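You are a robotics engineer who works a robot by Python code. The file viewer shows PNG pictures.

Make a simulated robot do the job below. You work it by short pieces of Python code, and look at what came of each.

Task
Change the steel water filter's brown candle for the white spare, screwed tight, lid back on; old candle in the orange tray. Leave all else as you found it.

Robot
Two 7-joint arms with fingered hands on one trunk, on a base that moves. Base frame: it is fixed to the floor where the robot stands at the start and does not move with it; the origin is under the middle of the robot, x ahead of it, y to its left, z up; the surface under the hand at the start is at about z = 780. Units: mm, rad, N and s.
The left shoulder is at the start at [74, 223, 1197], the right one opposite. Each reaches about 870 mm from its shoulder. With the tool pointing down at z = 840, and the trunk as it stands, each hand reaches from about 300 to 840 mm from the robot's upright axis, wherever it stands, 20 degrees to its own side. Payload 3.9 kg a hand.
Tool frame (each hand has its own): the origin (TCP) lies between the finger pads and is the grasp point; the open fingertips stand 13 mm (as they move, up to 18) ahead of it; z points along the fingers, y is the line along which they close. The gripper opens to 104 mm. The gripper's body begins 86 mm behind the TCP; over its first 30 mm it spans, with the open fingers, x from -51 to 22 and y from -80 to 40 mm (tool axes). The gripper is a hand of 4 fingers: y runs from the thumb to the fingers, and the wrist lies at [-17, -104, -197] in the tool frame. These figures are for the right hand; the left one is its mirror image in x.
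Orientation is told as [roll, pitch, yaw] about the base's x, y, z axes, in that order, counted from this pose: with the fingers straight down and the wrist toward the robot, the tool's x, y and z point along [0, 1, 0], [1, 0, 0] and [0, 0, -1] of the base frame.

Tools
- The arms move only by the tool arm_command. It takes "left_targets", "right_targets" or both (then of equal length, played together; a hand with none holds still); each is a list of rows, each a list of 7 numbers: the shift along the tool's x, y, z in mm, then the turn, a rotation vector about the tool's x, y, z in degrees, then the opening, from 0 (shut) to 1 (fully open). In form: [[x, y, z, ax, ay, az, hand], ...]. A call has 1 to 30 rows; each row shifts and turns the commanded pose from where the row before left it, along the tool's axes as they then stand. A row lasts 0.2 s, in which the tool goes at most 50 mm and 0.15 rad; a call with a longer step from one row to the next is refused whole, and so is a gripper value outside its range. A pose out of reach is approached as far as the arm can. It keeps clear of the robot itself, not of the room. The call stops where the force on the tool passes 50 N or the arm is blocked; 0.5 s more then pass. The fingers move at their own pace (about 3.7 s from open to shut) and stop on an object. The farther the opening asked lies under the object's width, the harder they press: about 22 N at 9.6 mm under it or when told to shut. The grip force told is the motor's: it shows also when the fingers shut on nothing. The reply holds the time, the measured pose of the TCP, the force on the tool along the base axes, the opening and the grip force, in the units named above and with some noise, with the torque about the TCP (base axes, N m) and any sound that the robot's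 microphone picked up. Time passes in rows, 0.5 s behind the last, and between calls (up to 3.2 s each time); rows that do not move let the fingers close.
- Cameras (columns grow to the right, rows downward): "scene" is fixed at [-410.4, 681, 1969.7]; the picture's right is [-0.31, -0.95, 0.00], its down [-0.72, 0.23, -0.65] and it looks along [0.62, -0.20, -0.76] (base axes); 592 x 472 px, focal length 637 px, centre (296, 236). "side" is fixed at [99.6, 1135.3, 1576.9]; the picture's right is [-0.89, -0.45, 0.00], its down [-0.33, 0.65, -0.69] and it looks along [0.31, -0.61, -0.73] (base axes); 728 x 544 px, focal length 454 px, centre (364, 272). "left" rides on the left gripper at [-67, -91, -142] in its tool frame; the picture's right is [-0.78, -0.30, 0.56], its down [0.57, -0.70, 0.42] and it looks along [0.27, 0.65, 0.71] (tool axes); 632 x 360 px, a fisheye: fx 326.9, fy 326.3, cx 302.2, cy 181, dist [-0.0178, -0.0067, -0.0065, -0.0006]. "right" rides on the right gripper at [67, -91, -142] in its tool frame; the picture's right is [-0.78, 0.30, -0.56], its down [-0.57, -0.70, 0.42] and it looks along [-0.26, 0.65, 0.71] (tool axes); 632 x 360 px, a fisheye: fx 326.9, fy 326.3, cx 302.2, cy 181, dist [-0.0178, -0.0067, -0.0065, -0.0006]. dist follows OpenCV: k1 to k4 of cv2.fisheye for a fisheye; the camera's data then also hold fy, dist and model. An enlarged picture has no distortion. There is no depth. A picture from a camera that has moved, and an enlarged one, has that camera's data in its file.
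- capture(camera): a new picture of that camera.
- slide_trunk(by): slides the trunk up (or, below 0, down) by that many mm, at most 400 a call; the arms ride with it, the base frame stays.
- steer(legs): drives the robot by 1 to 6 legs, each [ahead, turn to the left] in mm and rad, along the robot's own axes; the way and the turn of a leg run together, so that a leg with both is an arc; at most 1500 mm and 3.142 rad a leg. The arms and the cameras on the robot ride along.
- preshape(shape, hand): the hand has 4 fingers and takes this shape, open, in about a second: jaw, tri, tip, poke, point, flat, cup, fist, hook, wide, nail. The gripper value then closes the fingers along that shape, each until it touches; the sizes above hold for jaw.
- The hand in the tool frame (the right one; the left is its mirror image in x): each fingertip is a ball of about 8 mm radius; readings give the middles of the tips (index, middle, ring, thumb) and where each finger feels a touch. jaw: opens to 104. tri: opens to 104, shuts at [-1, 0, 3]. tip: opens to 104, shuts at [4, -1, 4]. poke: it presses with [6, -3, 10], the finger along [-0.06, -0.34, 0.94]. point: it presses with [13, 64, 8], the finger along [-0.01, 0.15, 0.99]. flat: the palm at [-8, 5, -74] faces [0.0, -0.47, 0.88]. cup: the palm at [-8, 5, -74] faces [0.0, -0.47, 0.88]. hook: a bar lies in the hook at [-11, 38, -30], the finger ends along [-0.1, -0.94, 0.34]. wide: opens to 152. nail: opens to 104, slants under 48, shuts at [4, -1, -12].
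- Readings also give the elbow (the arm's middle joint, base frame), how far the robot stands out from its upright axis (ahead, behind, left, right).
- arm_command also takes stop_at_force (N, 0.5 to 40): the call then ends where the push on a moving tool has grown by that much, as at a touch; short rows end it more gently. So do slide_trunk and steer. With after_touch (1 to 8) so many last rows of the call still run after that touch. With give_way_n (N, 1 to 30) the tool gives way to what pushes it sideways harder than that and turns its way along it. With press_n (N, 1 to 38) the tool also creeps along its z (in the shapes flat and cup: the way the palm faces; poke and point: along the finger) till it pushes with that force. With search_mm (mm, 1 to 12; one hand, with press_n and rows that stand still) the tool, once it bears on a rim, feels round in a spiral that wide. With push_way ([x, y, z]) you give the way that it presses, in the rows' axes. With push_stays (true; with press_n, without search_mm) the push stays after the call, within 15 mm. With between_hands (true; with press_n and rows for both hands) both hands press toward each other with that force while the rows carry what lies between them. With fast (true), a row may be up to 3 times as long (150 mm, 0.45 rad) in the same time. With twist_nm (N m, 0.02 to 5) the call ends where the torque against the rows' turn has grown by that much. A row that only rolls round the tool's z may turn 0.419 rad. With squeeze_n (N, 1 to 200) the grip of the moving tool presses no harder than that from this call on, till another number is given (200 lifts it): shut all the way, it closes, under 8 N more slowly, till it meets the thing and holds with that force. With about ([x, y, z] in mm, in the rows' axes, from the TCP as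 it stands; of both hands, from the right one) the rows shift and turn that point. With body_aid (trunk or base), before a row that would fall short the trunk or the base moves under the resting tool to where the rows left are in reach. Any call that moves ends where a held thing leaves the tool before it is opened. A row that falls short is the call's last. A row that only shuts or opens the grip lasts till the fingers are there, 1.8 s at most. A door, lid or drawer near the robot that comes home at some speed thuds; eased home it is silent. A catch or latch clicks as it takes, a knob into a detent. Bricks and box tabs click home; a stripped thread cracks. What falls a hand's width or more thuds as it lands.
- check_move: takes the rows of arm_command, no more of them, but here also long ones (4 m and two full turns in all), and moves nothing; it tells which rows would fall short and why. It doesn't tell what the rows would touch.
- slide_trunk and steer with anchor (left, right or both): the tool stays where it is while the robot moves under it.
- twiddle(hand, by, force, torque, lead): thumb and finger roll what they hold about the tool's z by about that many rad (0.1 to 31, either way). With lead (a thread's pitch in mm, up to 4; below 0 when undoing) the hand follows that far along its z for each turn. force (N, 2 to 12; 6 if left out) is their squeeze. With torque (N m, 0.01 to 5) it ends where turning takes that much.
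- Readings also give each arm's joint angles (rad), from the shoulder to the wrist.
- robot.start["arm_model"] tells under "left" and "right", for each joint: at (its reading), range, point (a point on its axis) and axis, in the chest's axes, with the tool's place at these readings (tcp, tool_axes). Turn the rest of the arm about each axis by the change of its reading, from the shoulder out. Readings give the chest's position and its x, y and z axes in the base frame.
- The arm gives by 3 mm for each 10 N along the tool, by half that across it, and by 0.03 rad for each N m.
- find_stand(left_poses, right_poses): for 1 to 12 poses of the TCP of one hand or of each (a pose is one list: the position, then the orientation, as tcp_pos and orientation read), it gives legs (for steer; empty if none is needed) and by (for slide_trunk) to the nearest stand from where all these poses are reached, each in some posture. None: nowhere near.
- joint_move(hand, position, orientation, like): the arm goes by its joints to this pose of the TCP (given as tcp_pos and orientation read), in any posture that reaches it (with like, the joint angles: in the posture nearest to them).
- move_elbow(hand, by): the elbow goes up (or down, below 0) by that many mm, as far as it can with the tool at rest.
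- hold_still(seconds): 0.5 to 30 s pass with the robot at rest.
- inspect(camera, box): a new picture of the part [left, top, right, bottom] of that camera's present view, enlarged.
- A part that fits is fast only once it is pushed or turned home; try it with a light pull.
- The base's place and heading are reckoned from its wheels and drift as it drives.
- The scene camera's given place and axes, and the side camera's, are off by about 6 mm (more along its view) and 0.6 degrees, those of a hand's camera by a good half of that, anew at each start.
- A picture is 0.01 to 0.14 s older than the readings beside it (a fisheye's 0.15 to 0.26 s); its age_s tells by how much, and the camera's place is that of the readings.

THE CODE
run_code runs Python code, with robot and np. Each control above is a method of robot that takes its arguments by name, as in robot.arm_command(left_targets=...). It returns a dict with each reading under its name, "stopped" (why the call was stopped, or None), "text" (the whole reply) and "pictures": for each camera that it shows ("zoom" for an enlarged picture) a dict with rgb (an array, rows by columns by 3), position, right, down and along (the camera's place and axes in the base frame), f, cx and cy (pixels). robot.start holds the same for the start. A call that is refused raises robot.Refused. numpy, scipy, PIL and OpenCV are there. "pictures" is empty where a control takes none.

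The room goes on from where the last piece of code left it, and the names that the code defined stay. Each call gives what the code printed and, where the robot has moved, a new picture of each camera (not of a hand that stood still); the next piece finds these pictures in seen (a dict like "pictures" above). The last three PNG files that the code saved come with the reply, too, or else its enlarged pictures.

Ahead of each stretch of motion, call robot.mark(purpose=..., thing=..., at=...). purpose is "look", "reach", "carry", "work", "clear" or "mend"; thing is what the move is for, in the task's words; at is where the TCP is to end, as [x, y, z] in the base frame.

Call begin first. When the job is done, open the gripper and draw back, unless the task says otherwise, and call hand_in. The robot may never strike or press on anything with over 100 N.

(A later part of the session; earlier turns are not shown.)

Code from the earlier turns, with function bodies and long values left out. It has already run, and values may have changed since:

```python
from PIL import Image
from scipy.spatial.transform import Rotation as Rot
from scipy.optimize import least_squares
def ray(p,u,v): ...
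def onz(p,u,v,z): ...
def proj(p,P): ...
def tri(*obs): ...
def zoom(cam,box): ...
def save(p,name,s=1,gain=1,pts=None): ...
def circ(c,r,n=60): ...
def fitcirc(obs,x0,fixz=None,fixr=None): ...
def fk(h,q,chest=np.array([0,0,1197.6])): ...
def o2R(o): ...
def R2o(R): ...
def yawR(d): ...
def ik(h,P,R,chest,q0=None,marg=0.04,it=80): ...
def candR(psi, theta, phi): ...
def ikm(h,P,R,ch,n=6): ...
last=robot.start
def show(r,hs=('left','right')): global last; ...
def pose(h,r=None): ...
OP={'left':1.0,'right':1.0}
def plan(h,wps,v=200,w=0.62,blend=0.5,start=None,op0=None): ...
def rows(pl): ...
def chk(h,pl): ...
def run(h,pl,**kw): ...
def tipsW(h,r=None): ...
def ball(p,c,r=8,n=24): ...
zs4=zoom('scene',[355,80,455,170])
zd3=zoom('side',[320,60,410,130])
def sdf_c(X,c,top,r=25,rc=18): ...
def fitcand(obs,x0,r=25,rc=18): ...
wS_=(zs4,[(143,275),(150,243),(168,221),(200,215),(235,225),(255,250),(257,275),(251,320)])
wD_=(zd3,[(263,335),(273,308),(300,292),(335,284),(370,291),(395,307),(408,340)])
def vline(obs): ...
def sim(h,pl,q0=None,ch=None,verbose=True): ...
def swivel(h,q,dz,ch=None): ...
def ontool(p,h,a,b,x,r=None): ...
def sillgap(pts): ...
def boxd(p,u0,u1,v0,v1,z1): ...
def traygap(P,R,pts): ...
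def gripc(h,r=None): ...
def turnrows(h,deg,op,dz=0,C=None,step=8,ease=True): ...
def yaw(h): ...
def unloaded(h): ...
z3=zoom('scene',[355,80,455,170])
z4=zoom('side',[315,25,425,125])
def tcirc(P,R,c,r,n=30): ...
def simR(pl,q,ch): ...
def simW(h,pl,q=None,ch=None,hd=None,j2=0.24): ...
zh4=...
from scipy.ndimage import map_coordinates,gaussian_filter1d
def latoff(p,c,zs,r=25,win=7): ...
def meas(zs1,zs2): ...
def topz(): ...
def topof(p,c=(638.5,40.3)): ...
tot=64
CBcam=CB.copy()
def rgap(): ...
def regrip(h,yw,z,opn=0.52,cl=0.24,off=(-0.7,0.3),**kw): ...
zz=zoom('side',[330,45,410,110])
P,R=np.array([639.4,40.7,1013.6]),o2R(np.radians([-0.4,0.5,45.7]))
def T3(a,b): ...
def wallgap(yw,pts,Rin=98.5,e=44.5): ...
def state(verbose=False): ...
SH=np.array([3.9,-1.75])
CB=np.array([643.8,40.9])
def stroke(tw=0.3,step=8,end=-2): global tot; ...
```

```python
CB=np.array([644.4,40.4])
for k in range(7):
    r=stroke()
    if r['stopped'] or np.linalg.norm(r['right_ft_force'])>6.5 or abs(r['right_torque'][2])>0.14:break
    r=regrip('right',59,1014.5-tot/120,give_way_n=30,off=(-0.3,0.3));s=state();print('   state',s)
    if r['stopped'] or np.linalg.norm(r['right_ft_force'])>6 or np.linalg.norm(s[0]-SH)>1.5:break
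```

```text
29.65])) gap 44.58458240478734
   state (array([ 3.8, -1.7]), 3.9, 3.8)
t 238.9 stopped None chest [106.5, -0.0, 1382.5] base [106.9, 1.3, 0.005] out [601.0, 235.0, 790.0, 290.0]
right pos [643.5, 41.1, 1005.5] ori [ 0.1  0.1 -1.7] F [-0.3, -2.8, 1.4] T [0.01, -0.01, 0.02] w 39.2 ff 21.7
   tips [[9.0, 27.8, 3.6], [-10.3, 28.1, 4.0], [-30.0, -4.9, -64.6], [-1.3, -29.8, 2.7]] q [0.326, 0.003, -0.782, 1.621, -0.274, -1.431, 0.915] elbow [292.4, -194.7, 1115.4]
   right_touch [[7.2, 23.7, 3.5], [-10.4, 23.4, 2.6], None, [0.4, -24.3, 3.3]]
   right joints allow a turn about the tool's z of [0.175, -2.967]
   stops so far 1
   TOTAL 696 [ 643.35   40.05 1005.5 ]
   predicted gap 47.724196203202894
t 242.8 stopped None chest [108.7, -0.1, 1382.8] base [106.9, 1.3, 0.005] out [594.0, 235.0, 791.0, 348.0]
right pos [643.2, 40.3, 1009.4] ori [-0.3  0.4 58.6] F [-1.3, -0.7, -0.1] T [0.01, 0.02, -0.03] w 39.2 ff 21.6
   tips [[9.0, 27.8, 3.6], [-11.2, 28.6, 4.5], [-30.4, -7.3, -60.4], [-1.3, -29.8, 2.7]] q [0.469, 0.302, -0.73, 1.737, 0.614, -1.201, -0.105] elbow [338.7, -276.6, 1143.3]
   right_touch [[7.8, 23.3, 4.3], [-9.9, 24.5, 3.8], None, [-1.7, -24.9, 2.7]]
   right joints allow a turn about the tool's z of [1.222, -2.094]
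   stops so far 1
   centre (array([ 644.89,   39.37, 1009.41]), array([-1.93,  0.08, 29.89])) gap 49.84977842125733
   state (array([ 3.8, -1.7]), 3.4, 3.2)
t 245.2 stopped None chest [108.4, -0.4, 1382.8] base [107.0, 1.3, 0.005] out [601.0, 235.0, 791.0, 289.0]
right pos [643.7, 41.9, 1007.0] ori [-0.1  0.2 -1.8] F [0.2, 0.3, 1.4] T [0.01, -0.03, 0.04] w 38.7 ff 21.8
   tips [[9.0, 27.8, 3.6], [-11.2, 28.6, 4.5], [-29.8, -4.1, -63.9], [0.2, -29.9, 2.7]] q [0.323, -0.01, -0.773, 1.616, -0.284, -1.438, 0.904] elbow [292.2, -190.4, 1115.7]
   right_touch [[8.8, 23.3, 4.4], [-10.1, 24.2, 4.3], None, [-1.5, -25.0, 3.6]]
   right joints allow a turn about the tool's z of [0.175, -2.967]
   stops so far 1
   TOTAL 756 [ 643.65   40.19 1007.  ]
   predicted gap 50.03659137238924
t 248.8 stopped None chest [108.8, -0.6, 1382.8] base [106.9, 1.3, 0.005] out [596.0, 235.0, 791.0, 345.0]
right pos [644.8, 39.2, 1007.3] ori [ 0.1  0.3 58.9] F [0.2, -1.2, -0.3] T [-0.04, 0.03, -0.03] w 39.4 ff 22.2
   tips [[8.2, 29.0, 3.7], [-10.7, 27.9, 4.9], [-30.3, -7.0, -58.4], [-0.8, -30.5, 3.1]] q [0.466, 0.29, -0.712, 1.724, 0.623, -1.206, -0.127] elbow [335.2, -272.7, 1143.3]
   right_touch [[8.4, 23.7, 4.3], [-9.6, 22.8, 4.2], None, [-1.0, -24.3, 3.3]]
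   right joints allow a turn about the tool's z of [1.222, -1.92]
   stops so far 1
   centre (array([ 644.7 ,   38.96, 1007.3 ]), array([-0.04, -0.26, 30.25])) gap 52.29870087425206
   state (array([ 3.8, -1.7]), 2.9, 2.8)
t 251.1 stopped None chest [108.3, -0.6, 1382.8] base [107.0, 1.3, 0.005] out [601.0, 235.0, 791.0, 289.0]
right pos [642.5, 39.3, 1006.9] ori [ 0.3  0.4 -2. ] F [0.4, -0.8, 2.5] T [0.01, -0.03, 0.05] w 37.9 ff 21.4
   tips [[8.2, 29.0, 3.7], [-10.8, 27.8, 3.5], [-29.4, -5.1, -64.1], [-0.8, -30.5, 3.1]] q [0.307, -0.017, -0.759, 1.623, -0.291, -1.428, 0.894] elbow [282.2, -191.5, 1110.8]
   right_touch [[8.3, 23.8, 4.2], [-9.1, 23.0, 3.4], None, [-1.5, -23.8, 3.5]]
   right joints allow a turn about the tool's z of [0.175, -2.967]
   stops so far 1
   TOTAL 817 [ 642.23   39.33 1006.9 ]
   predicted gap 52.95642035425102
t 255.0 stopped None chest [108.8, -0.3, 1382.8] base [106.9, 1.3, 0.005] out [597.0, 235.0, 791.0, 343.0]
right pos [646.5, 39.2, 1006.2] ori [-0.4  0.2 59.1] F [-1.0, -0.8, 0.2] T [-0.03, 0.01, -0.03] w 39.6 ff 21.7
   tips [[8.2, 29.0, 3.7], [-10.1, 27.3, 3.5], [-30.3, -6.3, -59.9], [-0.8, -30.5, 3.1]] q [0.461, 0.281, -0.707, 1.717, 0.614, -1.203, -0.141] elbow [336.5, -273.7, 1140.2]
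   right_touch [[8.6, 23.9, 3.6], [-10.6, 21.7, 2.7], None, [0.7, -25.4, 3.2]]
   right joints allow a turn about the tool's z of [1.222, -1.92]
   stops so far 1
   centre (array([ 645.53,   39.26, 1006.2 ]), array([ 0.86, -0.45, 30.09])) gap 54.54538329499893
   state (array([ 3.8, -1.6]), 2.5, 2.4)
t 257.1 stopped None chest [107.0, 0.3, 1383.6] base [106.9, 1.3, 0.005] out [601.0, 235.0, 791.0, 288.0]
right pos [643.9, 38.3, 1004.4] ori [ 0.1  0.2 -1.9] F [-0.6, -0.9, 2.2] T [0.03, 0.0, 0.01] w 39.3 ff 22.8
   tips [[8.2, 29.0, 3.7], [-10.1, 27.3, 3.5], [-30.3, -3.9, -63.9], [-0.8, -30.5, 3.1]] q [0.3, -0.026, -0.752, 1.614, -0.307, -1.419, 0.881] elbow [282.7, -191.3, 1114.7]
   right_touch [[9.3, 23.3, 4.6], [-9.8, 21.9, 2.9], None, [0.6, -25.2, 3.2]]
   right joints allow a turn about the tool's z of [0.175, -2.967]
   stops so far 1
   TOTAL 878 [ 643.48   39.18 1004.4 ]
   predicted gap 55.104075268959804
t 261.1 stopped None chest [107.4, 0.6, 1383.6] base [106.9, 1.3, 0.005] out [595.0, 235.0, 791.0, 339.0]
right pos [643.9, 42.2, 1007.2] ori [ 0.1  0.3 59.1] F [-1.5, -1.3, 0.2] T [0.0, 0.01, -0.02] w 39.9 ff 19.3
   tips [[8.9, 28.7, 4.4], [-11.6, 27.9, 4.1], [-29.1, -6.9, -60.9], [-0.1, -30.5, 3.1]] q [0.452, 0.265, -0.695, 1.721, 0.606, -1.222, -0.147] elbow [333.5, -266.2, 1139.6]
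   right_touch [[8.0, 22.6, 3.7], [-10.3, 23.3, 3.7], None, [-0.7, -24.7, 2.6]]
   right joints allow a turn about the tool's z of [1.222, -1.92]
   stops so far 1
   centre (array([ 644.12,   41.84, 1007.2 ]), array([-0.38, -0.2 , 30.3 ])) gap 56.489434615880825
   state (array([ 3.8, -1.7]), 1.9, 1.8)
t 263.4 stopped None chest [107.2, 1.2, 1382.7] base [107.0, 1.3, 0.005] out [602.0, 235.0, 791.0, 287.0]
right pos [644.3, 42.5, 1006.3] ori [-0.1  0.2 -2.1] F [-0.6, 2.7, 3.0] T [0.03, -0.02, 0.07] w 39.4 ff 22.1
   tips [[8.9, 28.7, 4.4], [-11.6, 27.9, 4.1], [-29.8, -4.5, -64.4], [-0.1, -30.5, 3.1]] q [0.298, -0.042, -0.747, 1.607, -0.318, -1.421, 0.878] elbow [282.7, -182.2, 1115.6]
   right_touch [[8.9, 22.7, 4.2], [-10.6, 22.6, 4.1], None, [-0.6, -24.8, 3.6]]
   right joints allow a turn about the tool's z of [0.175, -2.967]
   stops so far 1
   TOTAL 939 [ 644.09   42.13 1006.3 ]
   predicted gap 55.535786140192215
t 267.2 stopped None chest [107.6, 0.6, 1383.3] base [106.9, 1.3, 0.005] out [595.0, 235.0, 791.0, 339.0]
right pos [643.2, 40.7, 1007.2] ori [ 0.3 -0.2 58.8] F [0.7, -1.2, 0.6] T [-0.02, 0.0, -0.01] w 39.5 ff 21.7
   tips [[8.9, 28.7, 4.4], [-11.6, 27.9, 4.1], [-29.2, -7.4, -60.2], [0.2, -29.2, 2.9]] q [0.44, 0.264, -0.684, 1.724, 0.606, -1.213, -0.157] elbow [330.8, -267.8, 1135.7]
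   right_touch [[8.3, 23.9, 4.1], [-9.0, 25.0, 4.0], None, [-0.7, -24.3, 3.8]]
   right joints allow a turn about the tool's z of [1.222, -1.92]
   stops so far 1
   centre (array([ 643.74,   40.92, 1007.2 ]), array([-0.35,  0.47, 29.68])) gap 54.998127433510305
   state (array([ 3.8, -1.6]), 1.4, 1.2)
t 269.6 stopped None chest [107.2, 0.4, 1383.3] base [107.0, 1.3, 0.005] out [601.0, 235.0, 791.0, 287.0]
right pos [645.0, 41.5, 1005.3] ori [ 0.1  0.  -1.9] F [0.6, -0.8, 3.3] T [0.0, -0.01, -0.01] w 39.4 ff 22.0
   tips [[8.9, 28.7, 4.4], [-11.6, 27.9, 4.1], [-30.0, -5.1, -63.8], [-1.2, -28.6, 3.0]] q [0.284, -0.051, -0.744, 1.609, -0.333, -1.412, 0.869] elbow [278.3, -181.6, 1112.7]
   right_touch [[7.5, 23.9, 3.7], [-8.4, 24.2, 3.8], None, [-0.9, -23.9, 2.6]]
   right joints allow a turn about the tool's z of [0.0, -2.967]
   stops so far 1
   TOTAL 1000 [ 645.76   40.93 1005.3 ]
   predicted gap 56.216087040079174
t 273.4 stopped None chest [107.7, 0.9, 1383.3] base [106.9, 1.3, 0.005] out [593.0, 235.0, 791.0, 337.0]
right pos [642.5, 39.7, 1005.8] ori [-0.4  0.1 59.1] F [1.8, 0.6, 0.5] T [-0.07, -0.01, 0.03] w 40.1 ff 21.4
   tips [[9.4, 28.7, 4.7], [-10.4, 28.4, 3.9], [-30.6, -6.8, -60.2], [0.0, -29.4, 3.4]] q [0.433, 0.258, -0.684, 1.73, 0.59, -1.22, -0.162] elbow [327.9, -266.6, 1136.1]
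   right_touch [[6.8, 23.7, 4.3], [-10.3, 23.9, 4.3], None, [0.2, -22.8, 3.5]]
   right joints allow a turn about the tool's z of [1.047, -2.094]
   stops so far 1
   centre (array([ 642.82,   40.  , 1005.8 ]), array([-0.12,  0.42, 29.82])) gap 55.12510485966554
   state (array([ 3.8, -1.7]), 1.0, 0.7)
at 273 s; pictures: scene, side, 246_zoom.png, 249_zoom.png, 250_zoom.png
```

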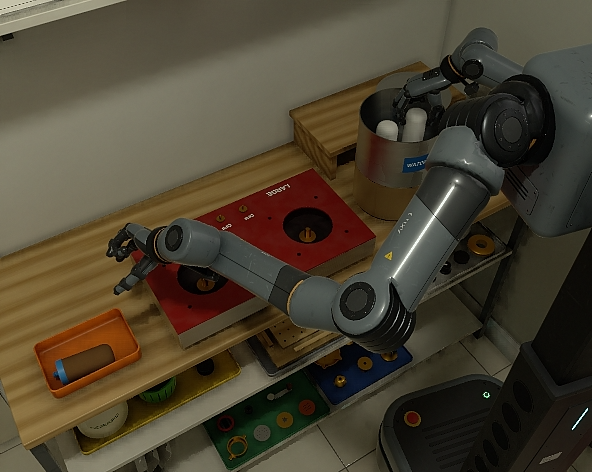

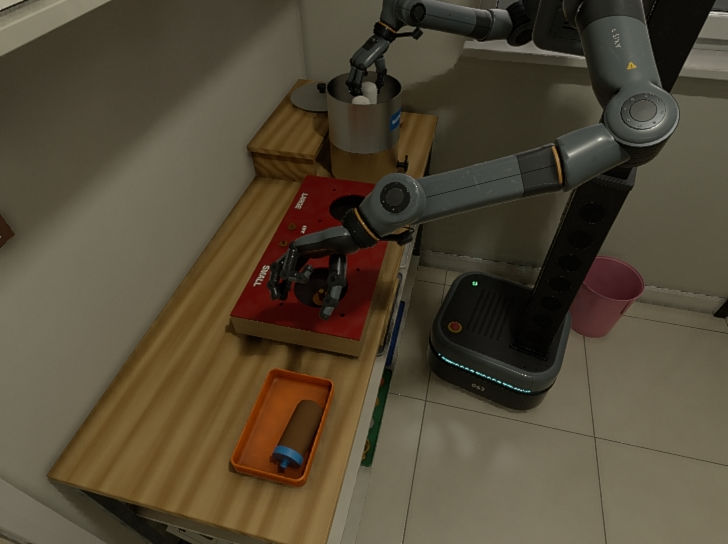

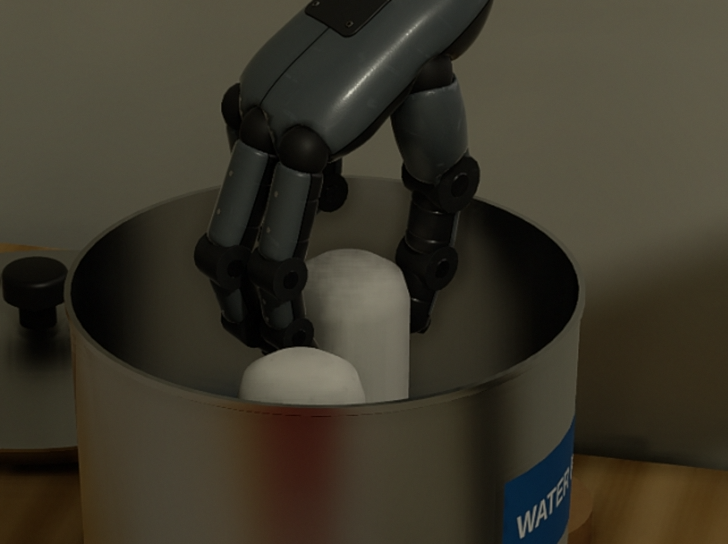

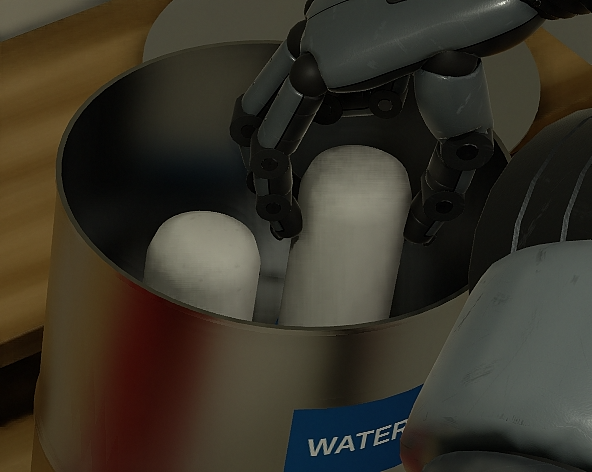

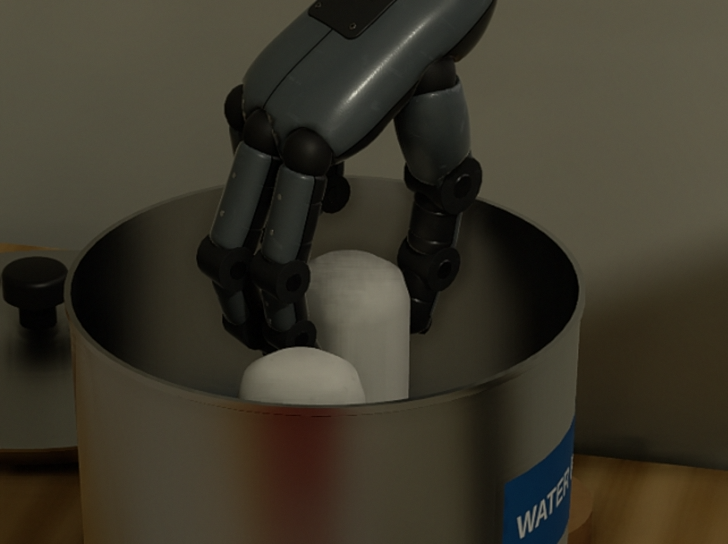

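```python
r=stroke(tw=0.2,step=5)
if not r['stopped'] and abs(r['right_torque'][2])<0.12:
    r=regrip('right',59,1006,give_way_n=30,off=(-0.3,0.3));print('   state',state())
    zT0=zoom('right',[190,170,350,330]);fT0=zoom('side',[320,100,420,190])
    r=stroke(tw=0.2,step=2.5);print('   state',state())
    zT1=zoom('right',[190,170,350,330]);save(zT0,'a.png',gain=2);save(zT1,'b.png',gain=2)
```

```text
t 276.6 stopped None chest [107.7, 1.0, 1383.3] base [107.0, 1.3, 0.005] out [601.0, 235.0, 791.0, 286.0]
right pos [643.4, 42.6, 1004.8] ori [ 0.1 -0.1 -1.5] F [2.3, 1.4, 1.6] T [0.01, 0.05, 0.13] w 39.4 ff 22.0
   tips [[8.8, 27.6, 3.8], [-10.4, 28.4, 3.9], [-30.3, -4.7, -64.4], [-1.3, -29.1, 2.9]] q [0.278, -0.056, -0.738, 1.613, -0.337, -1.408, 0.855] elbow [273.5, -185.3, 1113.5]
   right_touch [[7.5, 24.1, 3.8], [-10.5, 24.5, 4.0], None, [0.2, -24.6, 3.0]]
   right joints allow a turn about the tool's z of [0.0, -2.967]
   stops so far 1
   TOTAL 1061 [ 643.62   40.91 1004.8 ]
at 277 s; pictures: scene, right, side
```

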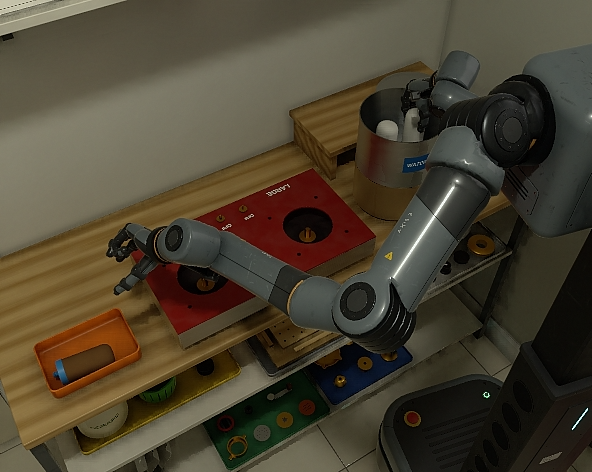

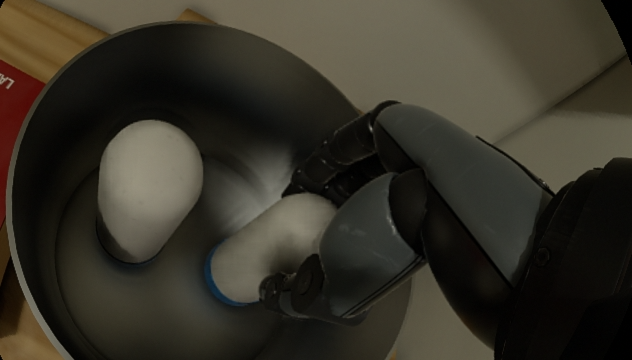

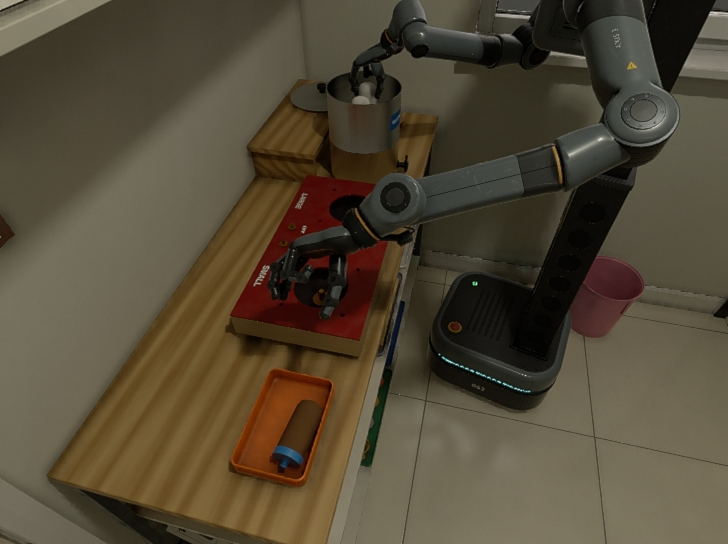

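```python
r=regrip('right',57,1006,give_way_n=30,off=(-0.3,0.3));print('   state',state())
zT0=zoom('right',[190,170,350,330]);fT0=zoom('side',[320,100,420,190])
r=stroke(tw=0.3,step=2.5);print('   state',state())
zT1=zoom('right',[190,170,350,330]);save(zT0,'a.png',gain=1.8);save(zT1,'b.png',gain=1.8)
def cmpF(name='c.png'):
    g1=zoom('side',[320,100,420,190])['rgb'].mean(2);g0=fT0['rgb'].mean(2);Image.fromarray(np.clip(np.dstack([g0,g1,g1])*2.4,0,255).astype(np.uint8)).save(name)
cmpF()
```

```text
predicted gap 56.51802587909533
t 280.4 stopped None chest [107.2, 0.7, 1383.3] base [106.9, 1.3, 0.005] out [595.0, 235.0, 791.0, 329.0]
right pos [642.8, 40.2, 1005.5] ori [ 0.5  0.3 56.6] F [-0.4, -0.1, -0.6] T [0.01, 0.0, -0.05] w 38.8 ff 22.1
   tips [[8.8, 27.6, 3.8], [-10.4, 28.4, 3.9], [-30.8, -8.1, -59.5], [-0.1, -29.5, 2.7]] q [0.422, 0.229, -0.668, 1.721, 0.553, -1.234, -0.134] elbow [325.9, -260.9, 1134.4]
   right_touch [[7.0, 24.3, 4.1], [-10.1, 24.1, 3.1], None, [-1.0, -23.6, 2.2]]
   right joints allow a turn about the tool's z of [1.047, -1.92]
   stops so far 1
   centre (array([ 644.08,   39.4 , 1005.49]), array([-1.51,  0.04, 29.57])) gap 57.758461292519385
   state (array([ 3.8, -1.7]), 0.5, 0.2)
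t 284.8 stopped stopped in row 12 (right hand): the torque grew by the amount asked; the commanded pose is now the measured one chest [107.9, -0.4, 1385.3] base [106.9, 1.3, 0.005] out [601.0, 235.0, 790.0, 301.0]
right pos [643.1, 40.7, 1005.4] ori [ 0.5  0.1 34.6] F [-0.2, -0.8, 1.4] T [0.04, 0.01, 0.26] w 37.5 ff 22.1
   tips [[8.8, 27.6, 3.8], [-11.4, 28.0, 3.8], [-30.0, -4.3, -65.1], [-0.1, -29.5, 2.7]] q [0.33, 0.134, -0.698, 1.74, 0.178, -1.25, 0.253] elbow [296.5, -235.0, 1113.9]
   right_touch [[7.5, 22.6, 3.5], [-9.2, 24.6, 4.1], None, [-0.8, -24.6, 3.3]]
   right joints allow a turn about the tool's z of [0.698, -2.443]
   stops so far 1
   stopped in row 12 (right hand) the torque grew by the amount asked; the commanded pose is now the measured one
   TOTAL 1083 [ 643.99   39.45 1005.39]
   state (array([ 3.8, -1.7]), 0.3, 0.2)
at 285 s; pictures: scene, right, side, a.png, b.png, c.png
```

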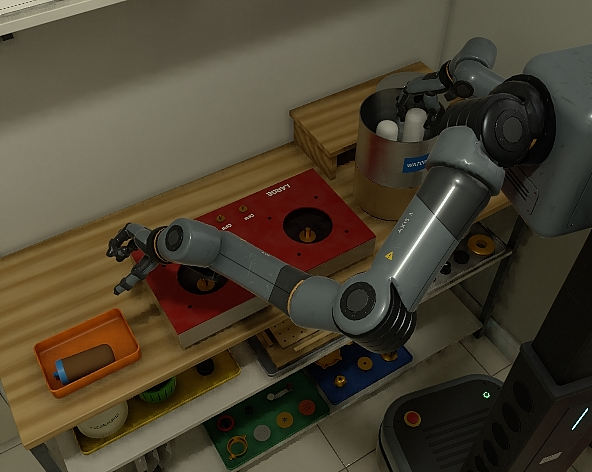

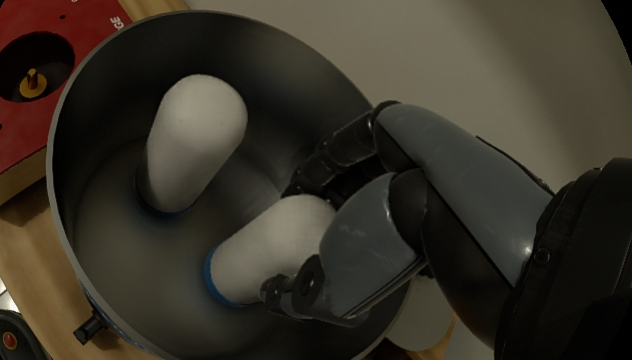

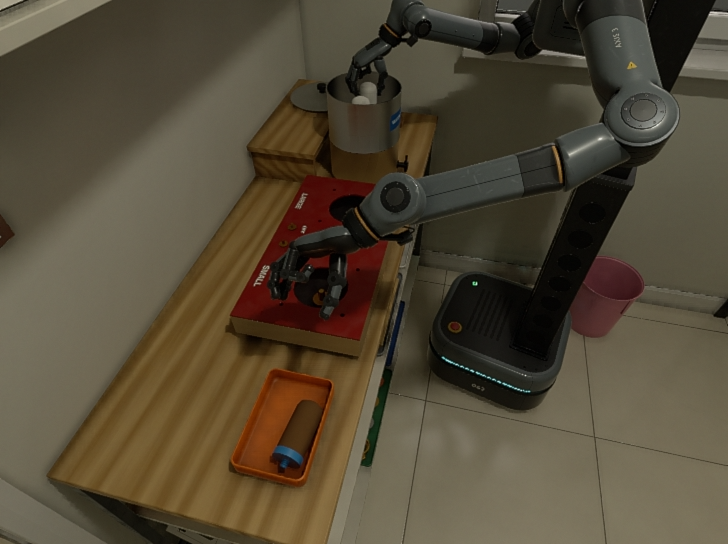

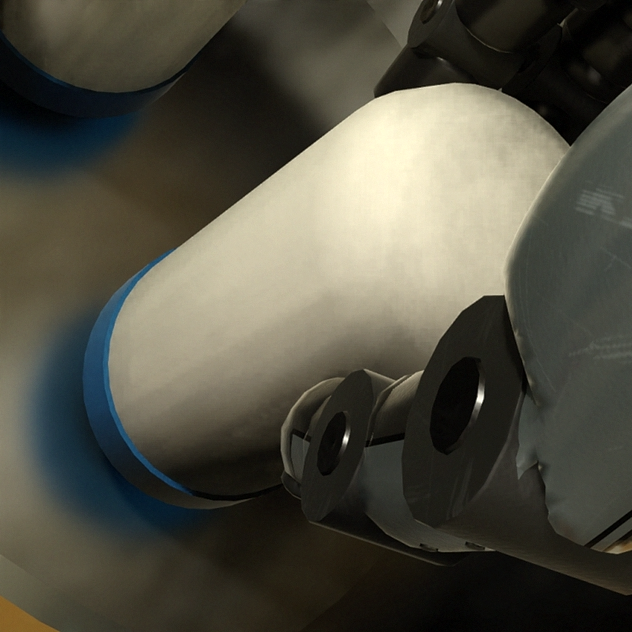

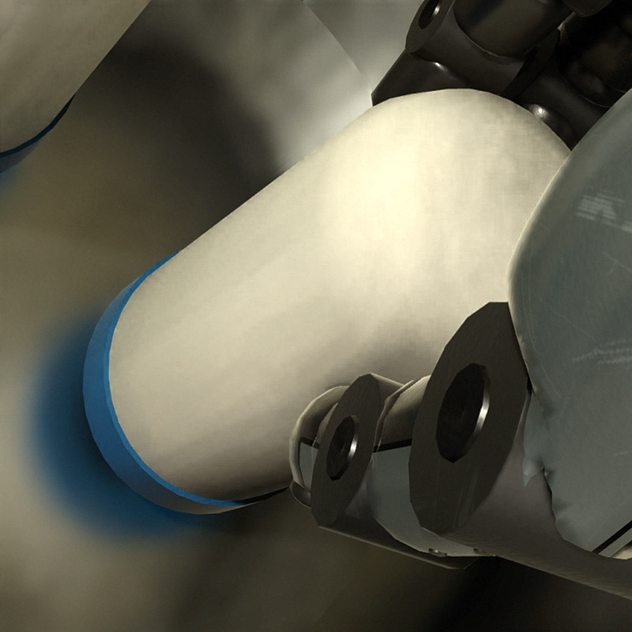

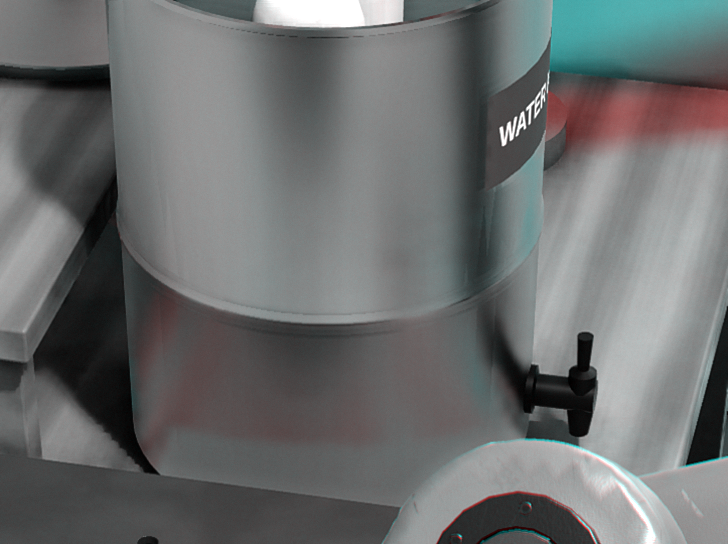

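```python
r=stroke(tw=0.25,step=1.5,end=yaw('right')-14);print('   state',state())
zT2=zoom('right',[190,170,350,330]);save(zT2,'b.png',gain=1.8);cmpF()
```

```text
t 286.3 stopped stopped in row 4 (right hand): the torque grew by the amount asked; the commanded pose is now the measured one chest [107.7, -0.1, 1385.3] base [107.0, 1.3, 0.005] out [602.0, 235.0, 791.0, 298.0]
right pos [643.2, 40.7, 1005.0] ori [ 0.4  0.  31.8] F [0.7, -0.8, 0.3] T [0.01, -0.02, 0.5] w 36.7 ff 22.0
   tips [[8.8, 27.6, 3.8], [-11.1, 29.0, 4.2], [-30.0, -4.3, -65.1], [-1.5, -29.7, 2.6]] q [0.319, 0.119, -0.702, 1.737, 0.129, -1.255, 0.302] elbow [295.9, -230.8, 1115.2]
   right_touch [[8.3, 22.9, 3.6], [-9.0, 24.1, 3.9], None, [-1.4, -23.9, 2.5]]
   right joints allow a turn about the tool's z of [0.524, -2.443]
   stops so far 1
   stopped in row 4 (right hand) the torque grew by the amount asked; the commanded pose is now the measured one
   TOTAL 1085 [ 644.72   38.57 1004.98]
   state (array([ 3.8, -1.7]), 0.3, 0.2)
at 286 s; pictures: scene, side, b.png, c.png
```

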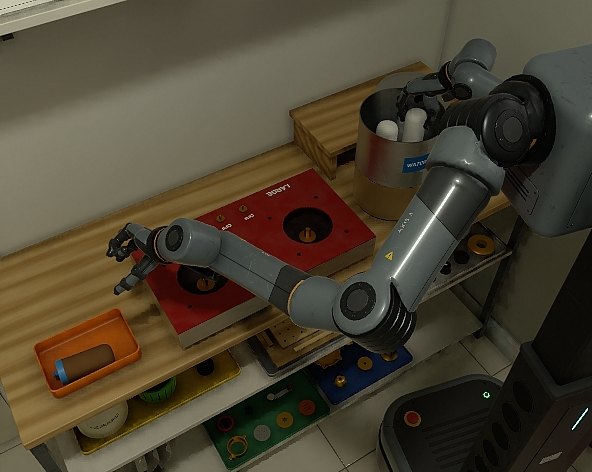

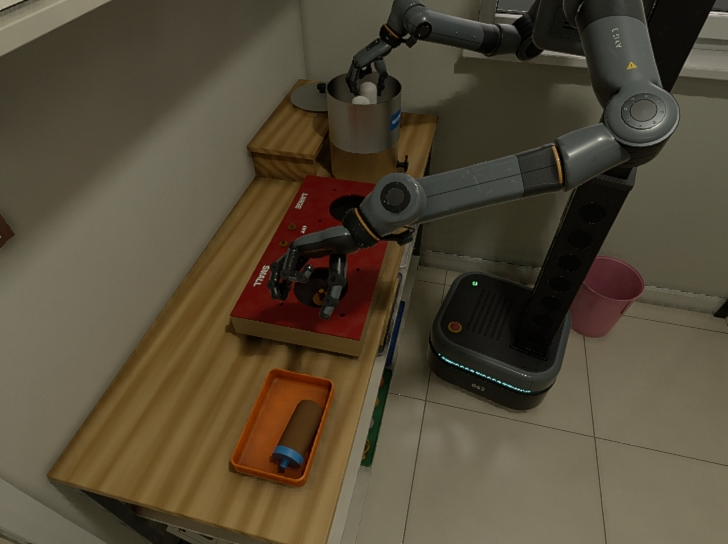

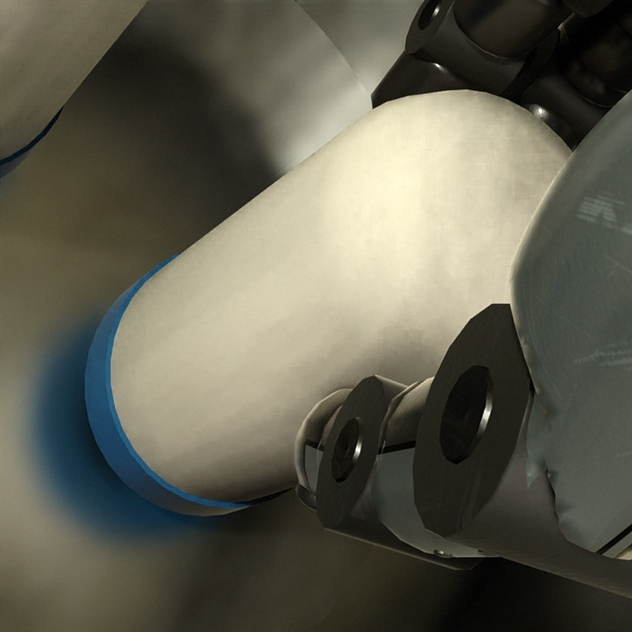

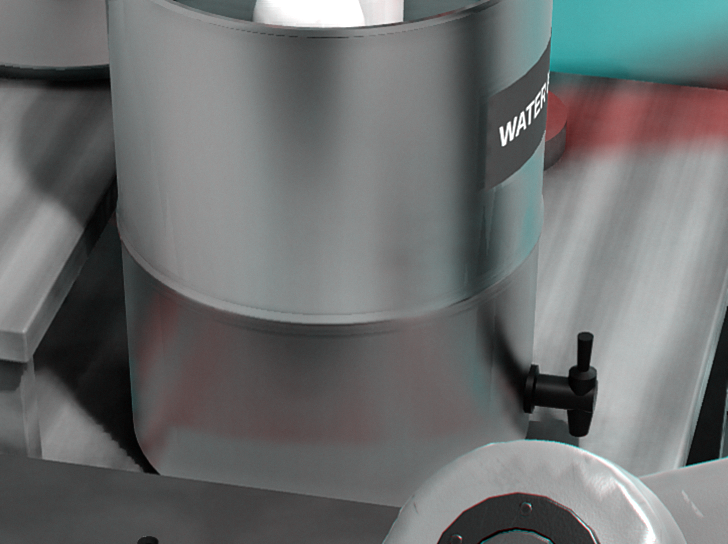

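```python
from scipy.ndimage import gaussian_filter
def avgzoom(cam,box,n=4):
    ps=[zoom(cam,box) for _ in range(n)];p=dict(ps[0]);p['rgb']=np.mean([q['rgb'] for q in ps],0);return p
aN=avgzoom('scene',[355,80,455,170],2);bN=avgzoom('side',[320,60,410,130],2)
def edge(p):
    g=gaussian_filter(np.sqrt(p['rgb'][...,0].astype(float)+2),0.8);gy,gx=np.gradient(g);return np.hypot(gx,gy)
def shift(p0,p1,pts):
    # shift of an outline given by rough points in p0
    E0,E1=edge(p0),edge(p1);pts=np.array(pts,float);t=np.linspace(0,len(pts)-1,150);X=np.c_[np.interp(t,range(len(pts)),pts[:,0]),np.interp(t,range(len(pts)),pts[:,1])]
    T=np.gradient(gaussian_filter1d(X,4,axis=0),axis=0);N=np.c_[-T[:,1],T[:,0]];N/=np.linalg.norm(N,axis=1)[:,None];s=np.linspace(-4,4,81)
    V=np.array([map_coordinates(E0,(X+k*N)[:,::-1].T,order=3) for k in s]);X=X+N*s[V.argmax(0)][:,None]
    best=max((np.sqrt(map_coordinates(E1,(X+[dx,dy])[:,::-1].T,order=1)).sum(),dx,dy) for dx in np.arange(-10,10,.25) for dy in np.arange(-10,6,.25));return np.array(best[1:])
obs={'bS':shift(zs4,aN,[(280,315),(290,255),(303,185),(318,163),(350,152),(385,160),(405,178),(411,205),(402,260),(392,315)]),'wS':shift(zs4,aN,wS_[1]),'bD':shift(zd3,bN,[(338,198),(365,181),(395,175),(430,183)]),'wD':shift(zd3,bN,wD_[1])};print(obs)
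def f(x):
    B=np.array([638.5,40.3,1025]);W=np.array([619,126,1025.]);Q=Rot.from_euler('z',x[2],degrees=True).as_matrix();B2=B+[x[0],x[1],x[3]];W2=B+Q@(W-B)+[x[0],x[1],0]
    return np.r_[(proj(zs4,B2)-proj(zs4,B))[0]-obs['bS'],(proj(zs4,W2)-proj(zs4,W))[0]-obs['wS'],(proj(zd3,B2)-proj(zd3,B))[0]-obs['bD'],(proj(zd3,W2)-proj(zd3,W))[0]-obs['wD']]
s=least_squares(f,[4,-2,0,0]);print('dx dy rot dz',s.x,s.fun)
def unwrap(p,c,z0,axis=(0,0)):
    A=np.radians(np.arange(90,290,0.5));Z=np.arange(15,92,0.25)[::-1];AA,ZZ=np.meshgrid(A,Z)
    X=np.c_[(c[0]+25*np.cos(AA)+axis[0]*ZZ).ravel(),(c[1]+25*np.sin(AA)+axis[1]*ZZ).ravel(),(z0+ZZ).ravel()];uv=proj(p,X)
    g=np.log(map_coordinates(p['rgb'].mean(2),[uv[:,1],uv[:,0]],order=1).reshape(AA.shape)+5);g=gaussian_filter(g,2.5)-gaussian_filter(g,9);return np.clip(g*6000+128,0,255)
zN=avgzoom('right',[150,170,340,355],3)
U0=unwrap(zh4,(642,43.5),1065,(0.005,-0.043));U1=unwrap(zN,(643.5,41.5),923)
Image.fromarray(np.vstack([U0,U1]).astype(np.uint8)).resize((800,1232)).save('a.png')
```

```text
{'bS': array([-0.25, -6.5 ]), 'wS': array([ 2.25, -4.75]), 'bD': array([-7.5 , -4.25]), 'wD': array([-4.25, -4.25])}
dx dy rot dz [ 3.95 -1.83  0.86  0.04] [ 0.23  0.34 -0.19  0.07 -0.24 -0.19  0.07 -0.08]
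at 286 s; pictures: a.png
```

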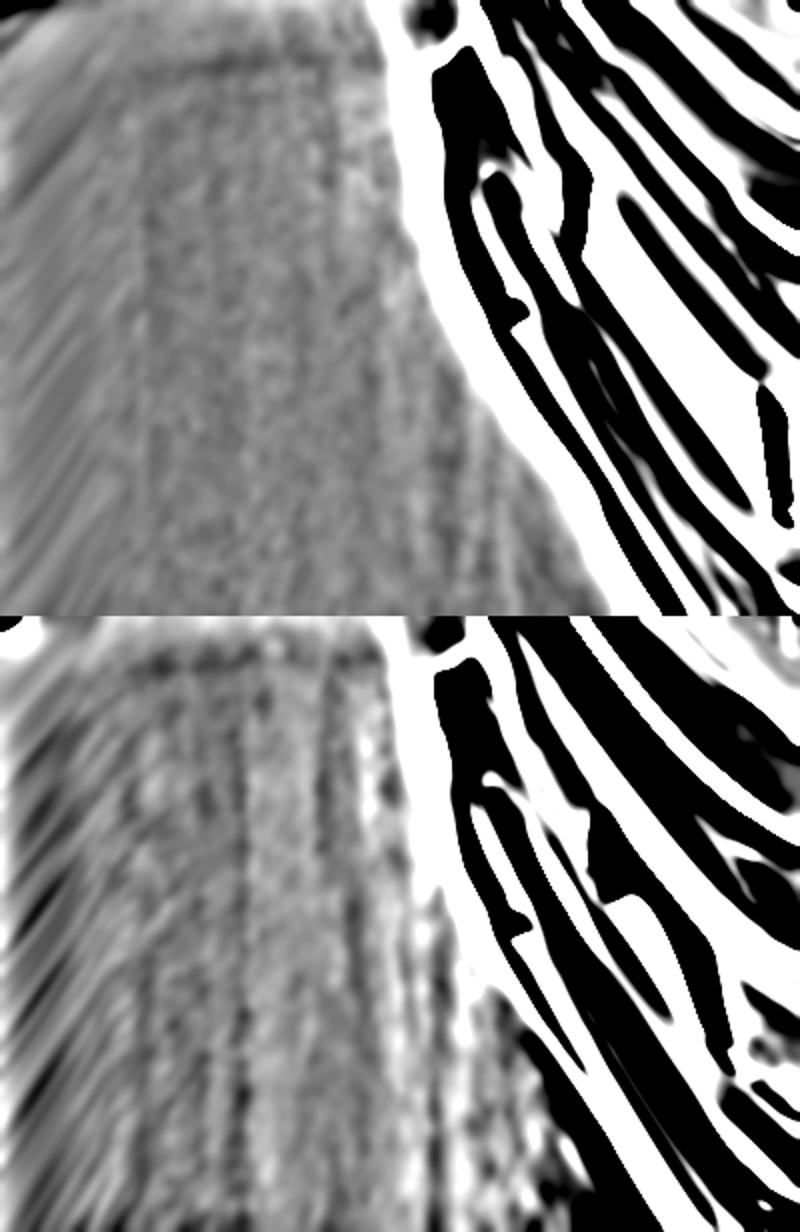

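```python
KN=np.array([864.3,-70.6]);FC=np.array([632.5,82.6])
P,R=pose('right')
for dn in (0,-60):
    q=np.array(last['right_joint angles']);ch=np.array(last['chest position']);st=(P,R)
    for i,seg in enumerate(([(P+[0,0,50],None,.56,110),(P+[0,-3,82],None,.56,150),([835,-55,1075],yawR(16),.56,220),([*KN,965-dn],yawR(15),.5,160)],[([*KN,936],None,None)],[([*KN,1000],None,None),([815,-55,1112],None,None),([*FC,1112],yawR(26),None),([*FC,1077],None,None)],[([*FC,1130],None,None),([520,-20,1160],yawR(20),None)])):
        if i==1: ch=ch+[0,0,dn];st=(st[0]+[0,0,dn],st[1])
        pl=plan('right',seg,start=st,op0=.56);o=simW('right',pl,q,ch);q=o[-1][0];st=pl[-1][:2];k=np.argmin([sillgap(x[2]) for x in o])
        print(dn,i,round(sillgap(o[k][2])),o[k][2][3].round(),o[k][0],'err',round(max(x[1] for x in o)),'j4',min(x[0][3] for x in o).round(2))
pl=plan('right',[(P+[0,0,82],None,.56,150),([835,-55,1075],yawR(16),.56,220),([*KN,936],yawR(15),.5,160)],op0=.56);chk('right',pl)
```

```text
0 0 58 [ 324. -261. 1134.] [ 0.42  0.24 -0.76  1.82  0.23 -1.32  0.42] err 0 j4 0.71
0 1 78 [ 445. -223. 1246.] [ 0.99  0.24 -0.95  0.71  0.7  -0.72  0.47] err 0 j4 0.58
0 2 -40 [ 456. -341. 1347.] [ 1.23  0.76 -1.37  1.69  0.82 -1.    1.08] err 0 j4 0.58
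0 3 -90 [ 418. -402. 1354.] [ 1.14  0.99 -1.36  2.46  0.62 -1.35  1.44] err 0 j4 1.92
-60 0 58 [ 324. -261. 1134.] [ 0.43  0.24 -0.76  1.82  0.24 -1.32  0.42] err 0 j4 0.91
-60 1 71 [ 438. -232. 1176.] [ 0.93  0.24 -0.67  0.91  0.52 -0.94  0.39] err 0 j4 0.82
-60 2 23 [ 434. -282. 1181.] [ 0.89  0.41 -0.66  1.55  0.55 -1.41  0.59] err 0 j4 0.82
-60 3 8 [ 362. -314. 1114.] [ 0.56  0.46 -0.75  2.51  0.38 -1.97  0.89] err 0 j4 1.92
15 rows: every row is in reach
right fingertips at the last pose, as now bent (base frame): [[887.0, -57.0, 932.0], [893.0, -77.0, 932.0], [866.0, -103.0, 1001.0], [834.0, -82.0, 933.0]]
at 286 s; pictures: scene, side
```

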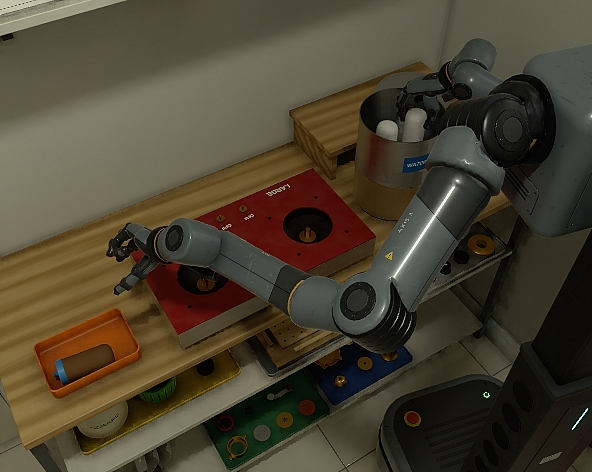

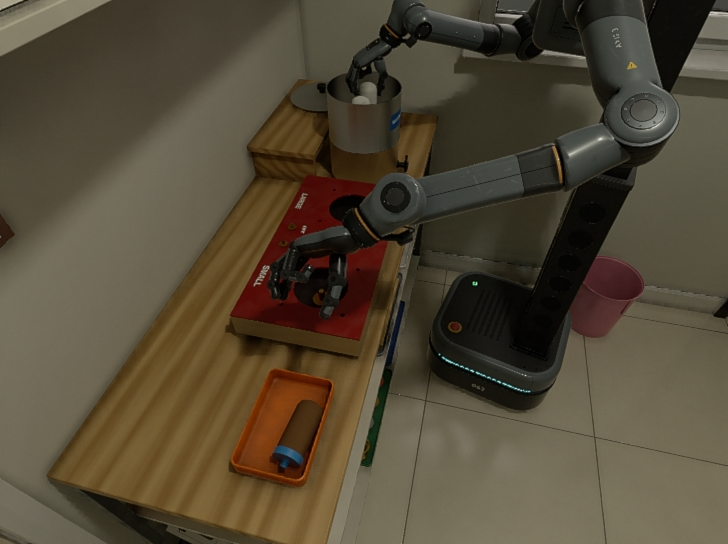

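```python
for dn,j2 in ((0,-0.4),(-80,0.24),(-100,0.24)):
    q=np.array(last['right_joint angles']);ch=np.array(last['chest position']);st=(P,R)
    for i,seg in enumerate(([(P+[0,0,50],None,.56,110),(P+[0,-3,82],None,.56,150),([835,-55,1075],yawR(16),.56,220),([*KN,965-dn],yawR(15),.5,160)],[([*KN,936],None,None)],[([*KN,1000],None,None),([815,-55,1112],None,None),([*FC,1112],yawR(26),None),([*FC,1077],None,None)],[([*FC,1125],None,None),([560,60,1175],yawR(26),None)])):
        if i==1: ch=ch+[0,0,dn];st=(st[0]+[0,0,dn],st[1])
        pl=plan('right',seg,start=st,op0=.56);o=simW('right',pl,q,ch,j2=j2);q=o[-1][0];st=pl[-1][:2];k=np.argmin([sillgap(x[2]) for x in o])
        print(dn,i,round(sillgap(o[k][2])),o[k][2][3].round(),o[k][0],'err',round(max(x[1] for x in o)),'j4',min(x[0][3] for x in o).round(2),'j2',min(x[0][1] for x in o).round(2))
    Pl,Rl=pose('left');print('  left gap',traygap(Pl+[0,0,dn],Rl,fk('left',last['left_joint angles'],ch)[2]))
```

```text
0 0 72 [ 293. -232. 1117.] [ 0.32  0.12 -0.7   1.73  0.13 -1.25  0.3 ] err 0 j4 0.61 j2 0.06
0 1 116 [ 433. -186. 1231.] [ 0.93  0.06 -0.46  0.61  0.36 -0.78  0.24] err 0 j4 0.33 j2 0.0
0 2 93 [ 411. -215. 1200.] [ 0.78  0.12 -0.38  1.19  0.25 -1.21  0.3 ] err 0 j4 0.33 j2 -0.01
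0 3 108 [ 313. -191. 1128.] [ 0.41 -0.01 -0.73  1.78  0.01 -1.47  0.45] err 0 j4 1.78 j2 -0.04
  left gap 141.85789783913717
-80 0 58 [ 324. -261. 1134.] [ 0.42  0.24 -0.76  1.82  0.23 -1.32  0.42] err 0 j4 0.95 j2 0.15
-80 1 70 [ 439. -233. 1156.] [ 0.93  0.24 -0.62  0.95  0.49 -1.    0.38] err 0 j4 0.88 j2 0.24
-80 2 33 [ 441. -270. 1167.] [ 0.93  0.37 -0.58  1.44  0.53 -1.4   0.51] err 0 j4 0.88 j2 0.24
-80 3 35 [ 398. -248. 1108.] [ 0.73  0.26 -0.84  1.92  0.35 -1.6   0.74] err 0 j4 1.92 j2 0.24
  left gap 67.8679754474726
-100 0 58 [ 325. -261. 1134.] [ 0.43  0.24 -0.76  1.83  0.24 -1.32  0.42] err 0 j4 0.99 j2 0.15
-100 1 60 [ 438. -233. 1136.] [ 0.92  0.24 -0.63  0.94  0.5  -0.99  0.38] err 0 j4 0.93 j2 0.24
-100 2 29 [ 405. -243. 1094.] [ 0.76  0.24 -0.81  1.93  0.37 -1.64  0.74] err 0 j4 0.93 j2 0.24
-100 3 29 [ 405. -243. 1094.] [ 0.76  0.24 -0.81  1.93  0.37 -1.64  0.74] err 0 j4 1.93 j2 0.24
  left gap 51.83802918655965
at 286 s; pictures: none, as the robot has not moved
```

```python
robot.mark(purpose='clear',thing="white spare candle",at=[643,38,1087])
r=robot.arm_command(right_targets=[[0,0,0,0,0,0,0.55]],give_way_n=30);OP['right']=0.55;show(r,('right',))
P,R=pose('right')
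robot.mark(purpose='reach',thing="water filter's lid",at=[864,-71,936])
pl=plan('right',[(P+[0,0,50],None,.55,110),(P+[0,-3,82],None,.55,150),([835,-55,1078],yawR(16),.55,220),([*KN,1042],yawR(15),.5,160)])
r=run('right',pl,give_way_n=30);print('gap',rgap())
if not r['stopped'] and rgap()>70:
    r=robot.slide_trunk(by=-80);show(r);print('gap',rgap())
    zr5=zoom('right',[215,150,385,330])
    save(zr5,'a.png',gain=2.8,pts=np.vstack([circ([*KN,937],16),circ([*KN,926],16)]+[ball(zr5,t) for t in tipsW('right')]))
    save(zoom('scene',[355,80,455,170]),'b.png',gain=1.8)
```

```text
t 287.8 stopped None chest [107.6, -1.2, 1384.7] base [106.9, 1.3, 0.005] out [606.0, 235.0, 791.0, 296.0]
right pos [643.1, 41.1, 1004.7] ori [ 0.3  0.1 31. ] F [0.5, -0.4, -0.1] T [-0.02, -0.01, -0.04] w 58.5 ff 0.1
   tips [[10.1, 35.8, 3.9], [-10.8, 36.2, 4.0], [-30.1, -6.9, -54.8], [-0.3, -38.5, 2.6]] q [0.316, 0.115, -0.703, 1.735, 0.115, -1.257, 0.316] elbow [292.9, -231.0, 1116.6]
   right joints allow a turn about the tool's z of [0.524, -2.443]
   stops so far 1
t 290.9 stopped None chest [107.7, -1.1, 1384.7] base [106.9, 1.3, 0.005] out [829.0, 235.0, 791.0, 288.0]
right pos [863.7, -69.5, 1042.3] ori [-0.1  0.2 15. ] F [0.8, 0.2, 0.1] T [0.03, -0.03, 0.0] w 52.8 ff 0.1
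   tips [[9.5, 33.3, 4.0], [-11.4, 33.8, 3.8], [-29.8, -6.9, -53.5], [0.0, -35.2, 3.0]] q [0.899, 0.12, -0.405, 0.909, 0.332, -1.038, 0.258] elbow [432.1, -206.9, 1226.9]
   right joints allow a turn about the tool's z of [0.873, -0.698]
   stops so far 1
gap 96.30938410256272
t 292.4 stopped None chest [108.0, 0.2, 1303.8] base [106.9, 1.3, 0.005] out [828.0, 235.0, 791.0, 288.0]
left pos [395.5, 770.2, 938.2] ori [50.4  4.1 -3. ] F [-0.1, -0.1, -0.3] T [0.03, 0.0, -0.05] w 73.9 ff 0.1
   tips [[-11.2, 42.9, 4.0], [11.0, 43.9, 3.9], [30.4, -7.7, -54.5], [-0.7, -44.9, 2.7]] q [-0.731, 0.841, 0.391, 1.644, 0.244, -0.398, -0.223] elbow [21.5, 429.4, 1165.4]
right pos [864.3, -70.2, 961.8] ori [-0.1  0.1 15. ] F [-0.2, -0.1, -0.3] T [0.0, 0.0, -0.03] w 53.0 ff 0.1
   tips [[9.5, 33.3, 4.0], [-11.4, 33.8, 3.8], [-29.8, -6.9, -53.5], [0.0, -35.2, 3.0]] q [0.895, 0.12, -0.403, 0.911, 0.326, -1.038, 0.258] elbow [428.8, -207.6, 1146.5]
   stops so far 1
gap 84.44608964631726
at 292 s; pictures: scene, right, left, side, a.png, b.png
```

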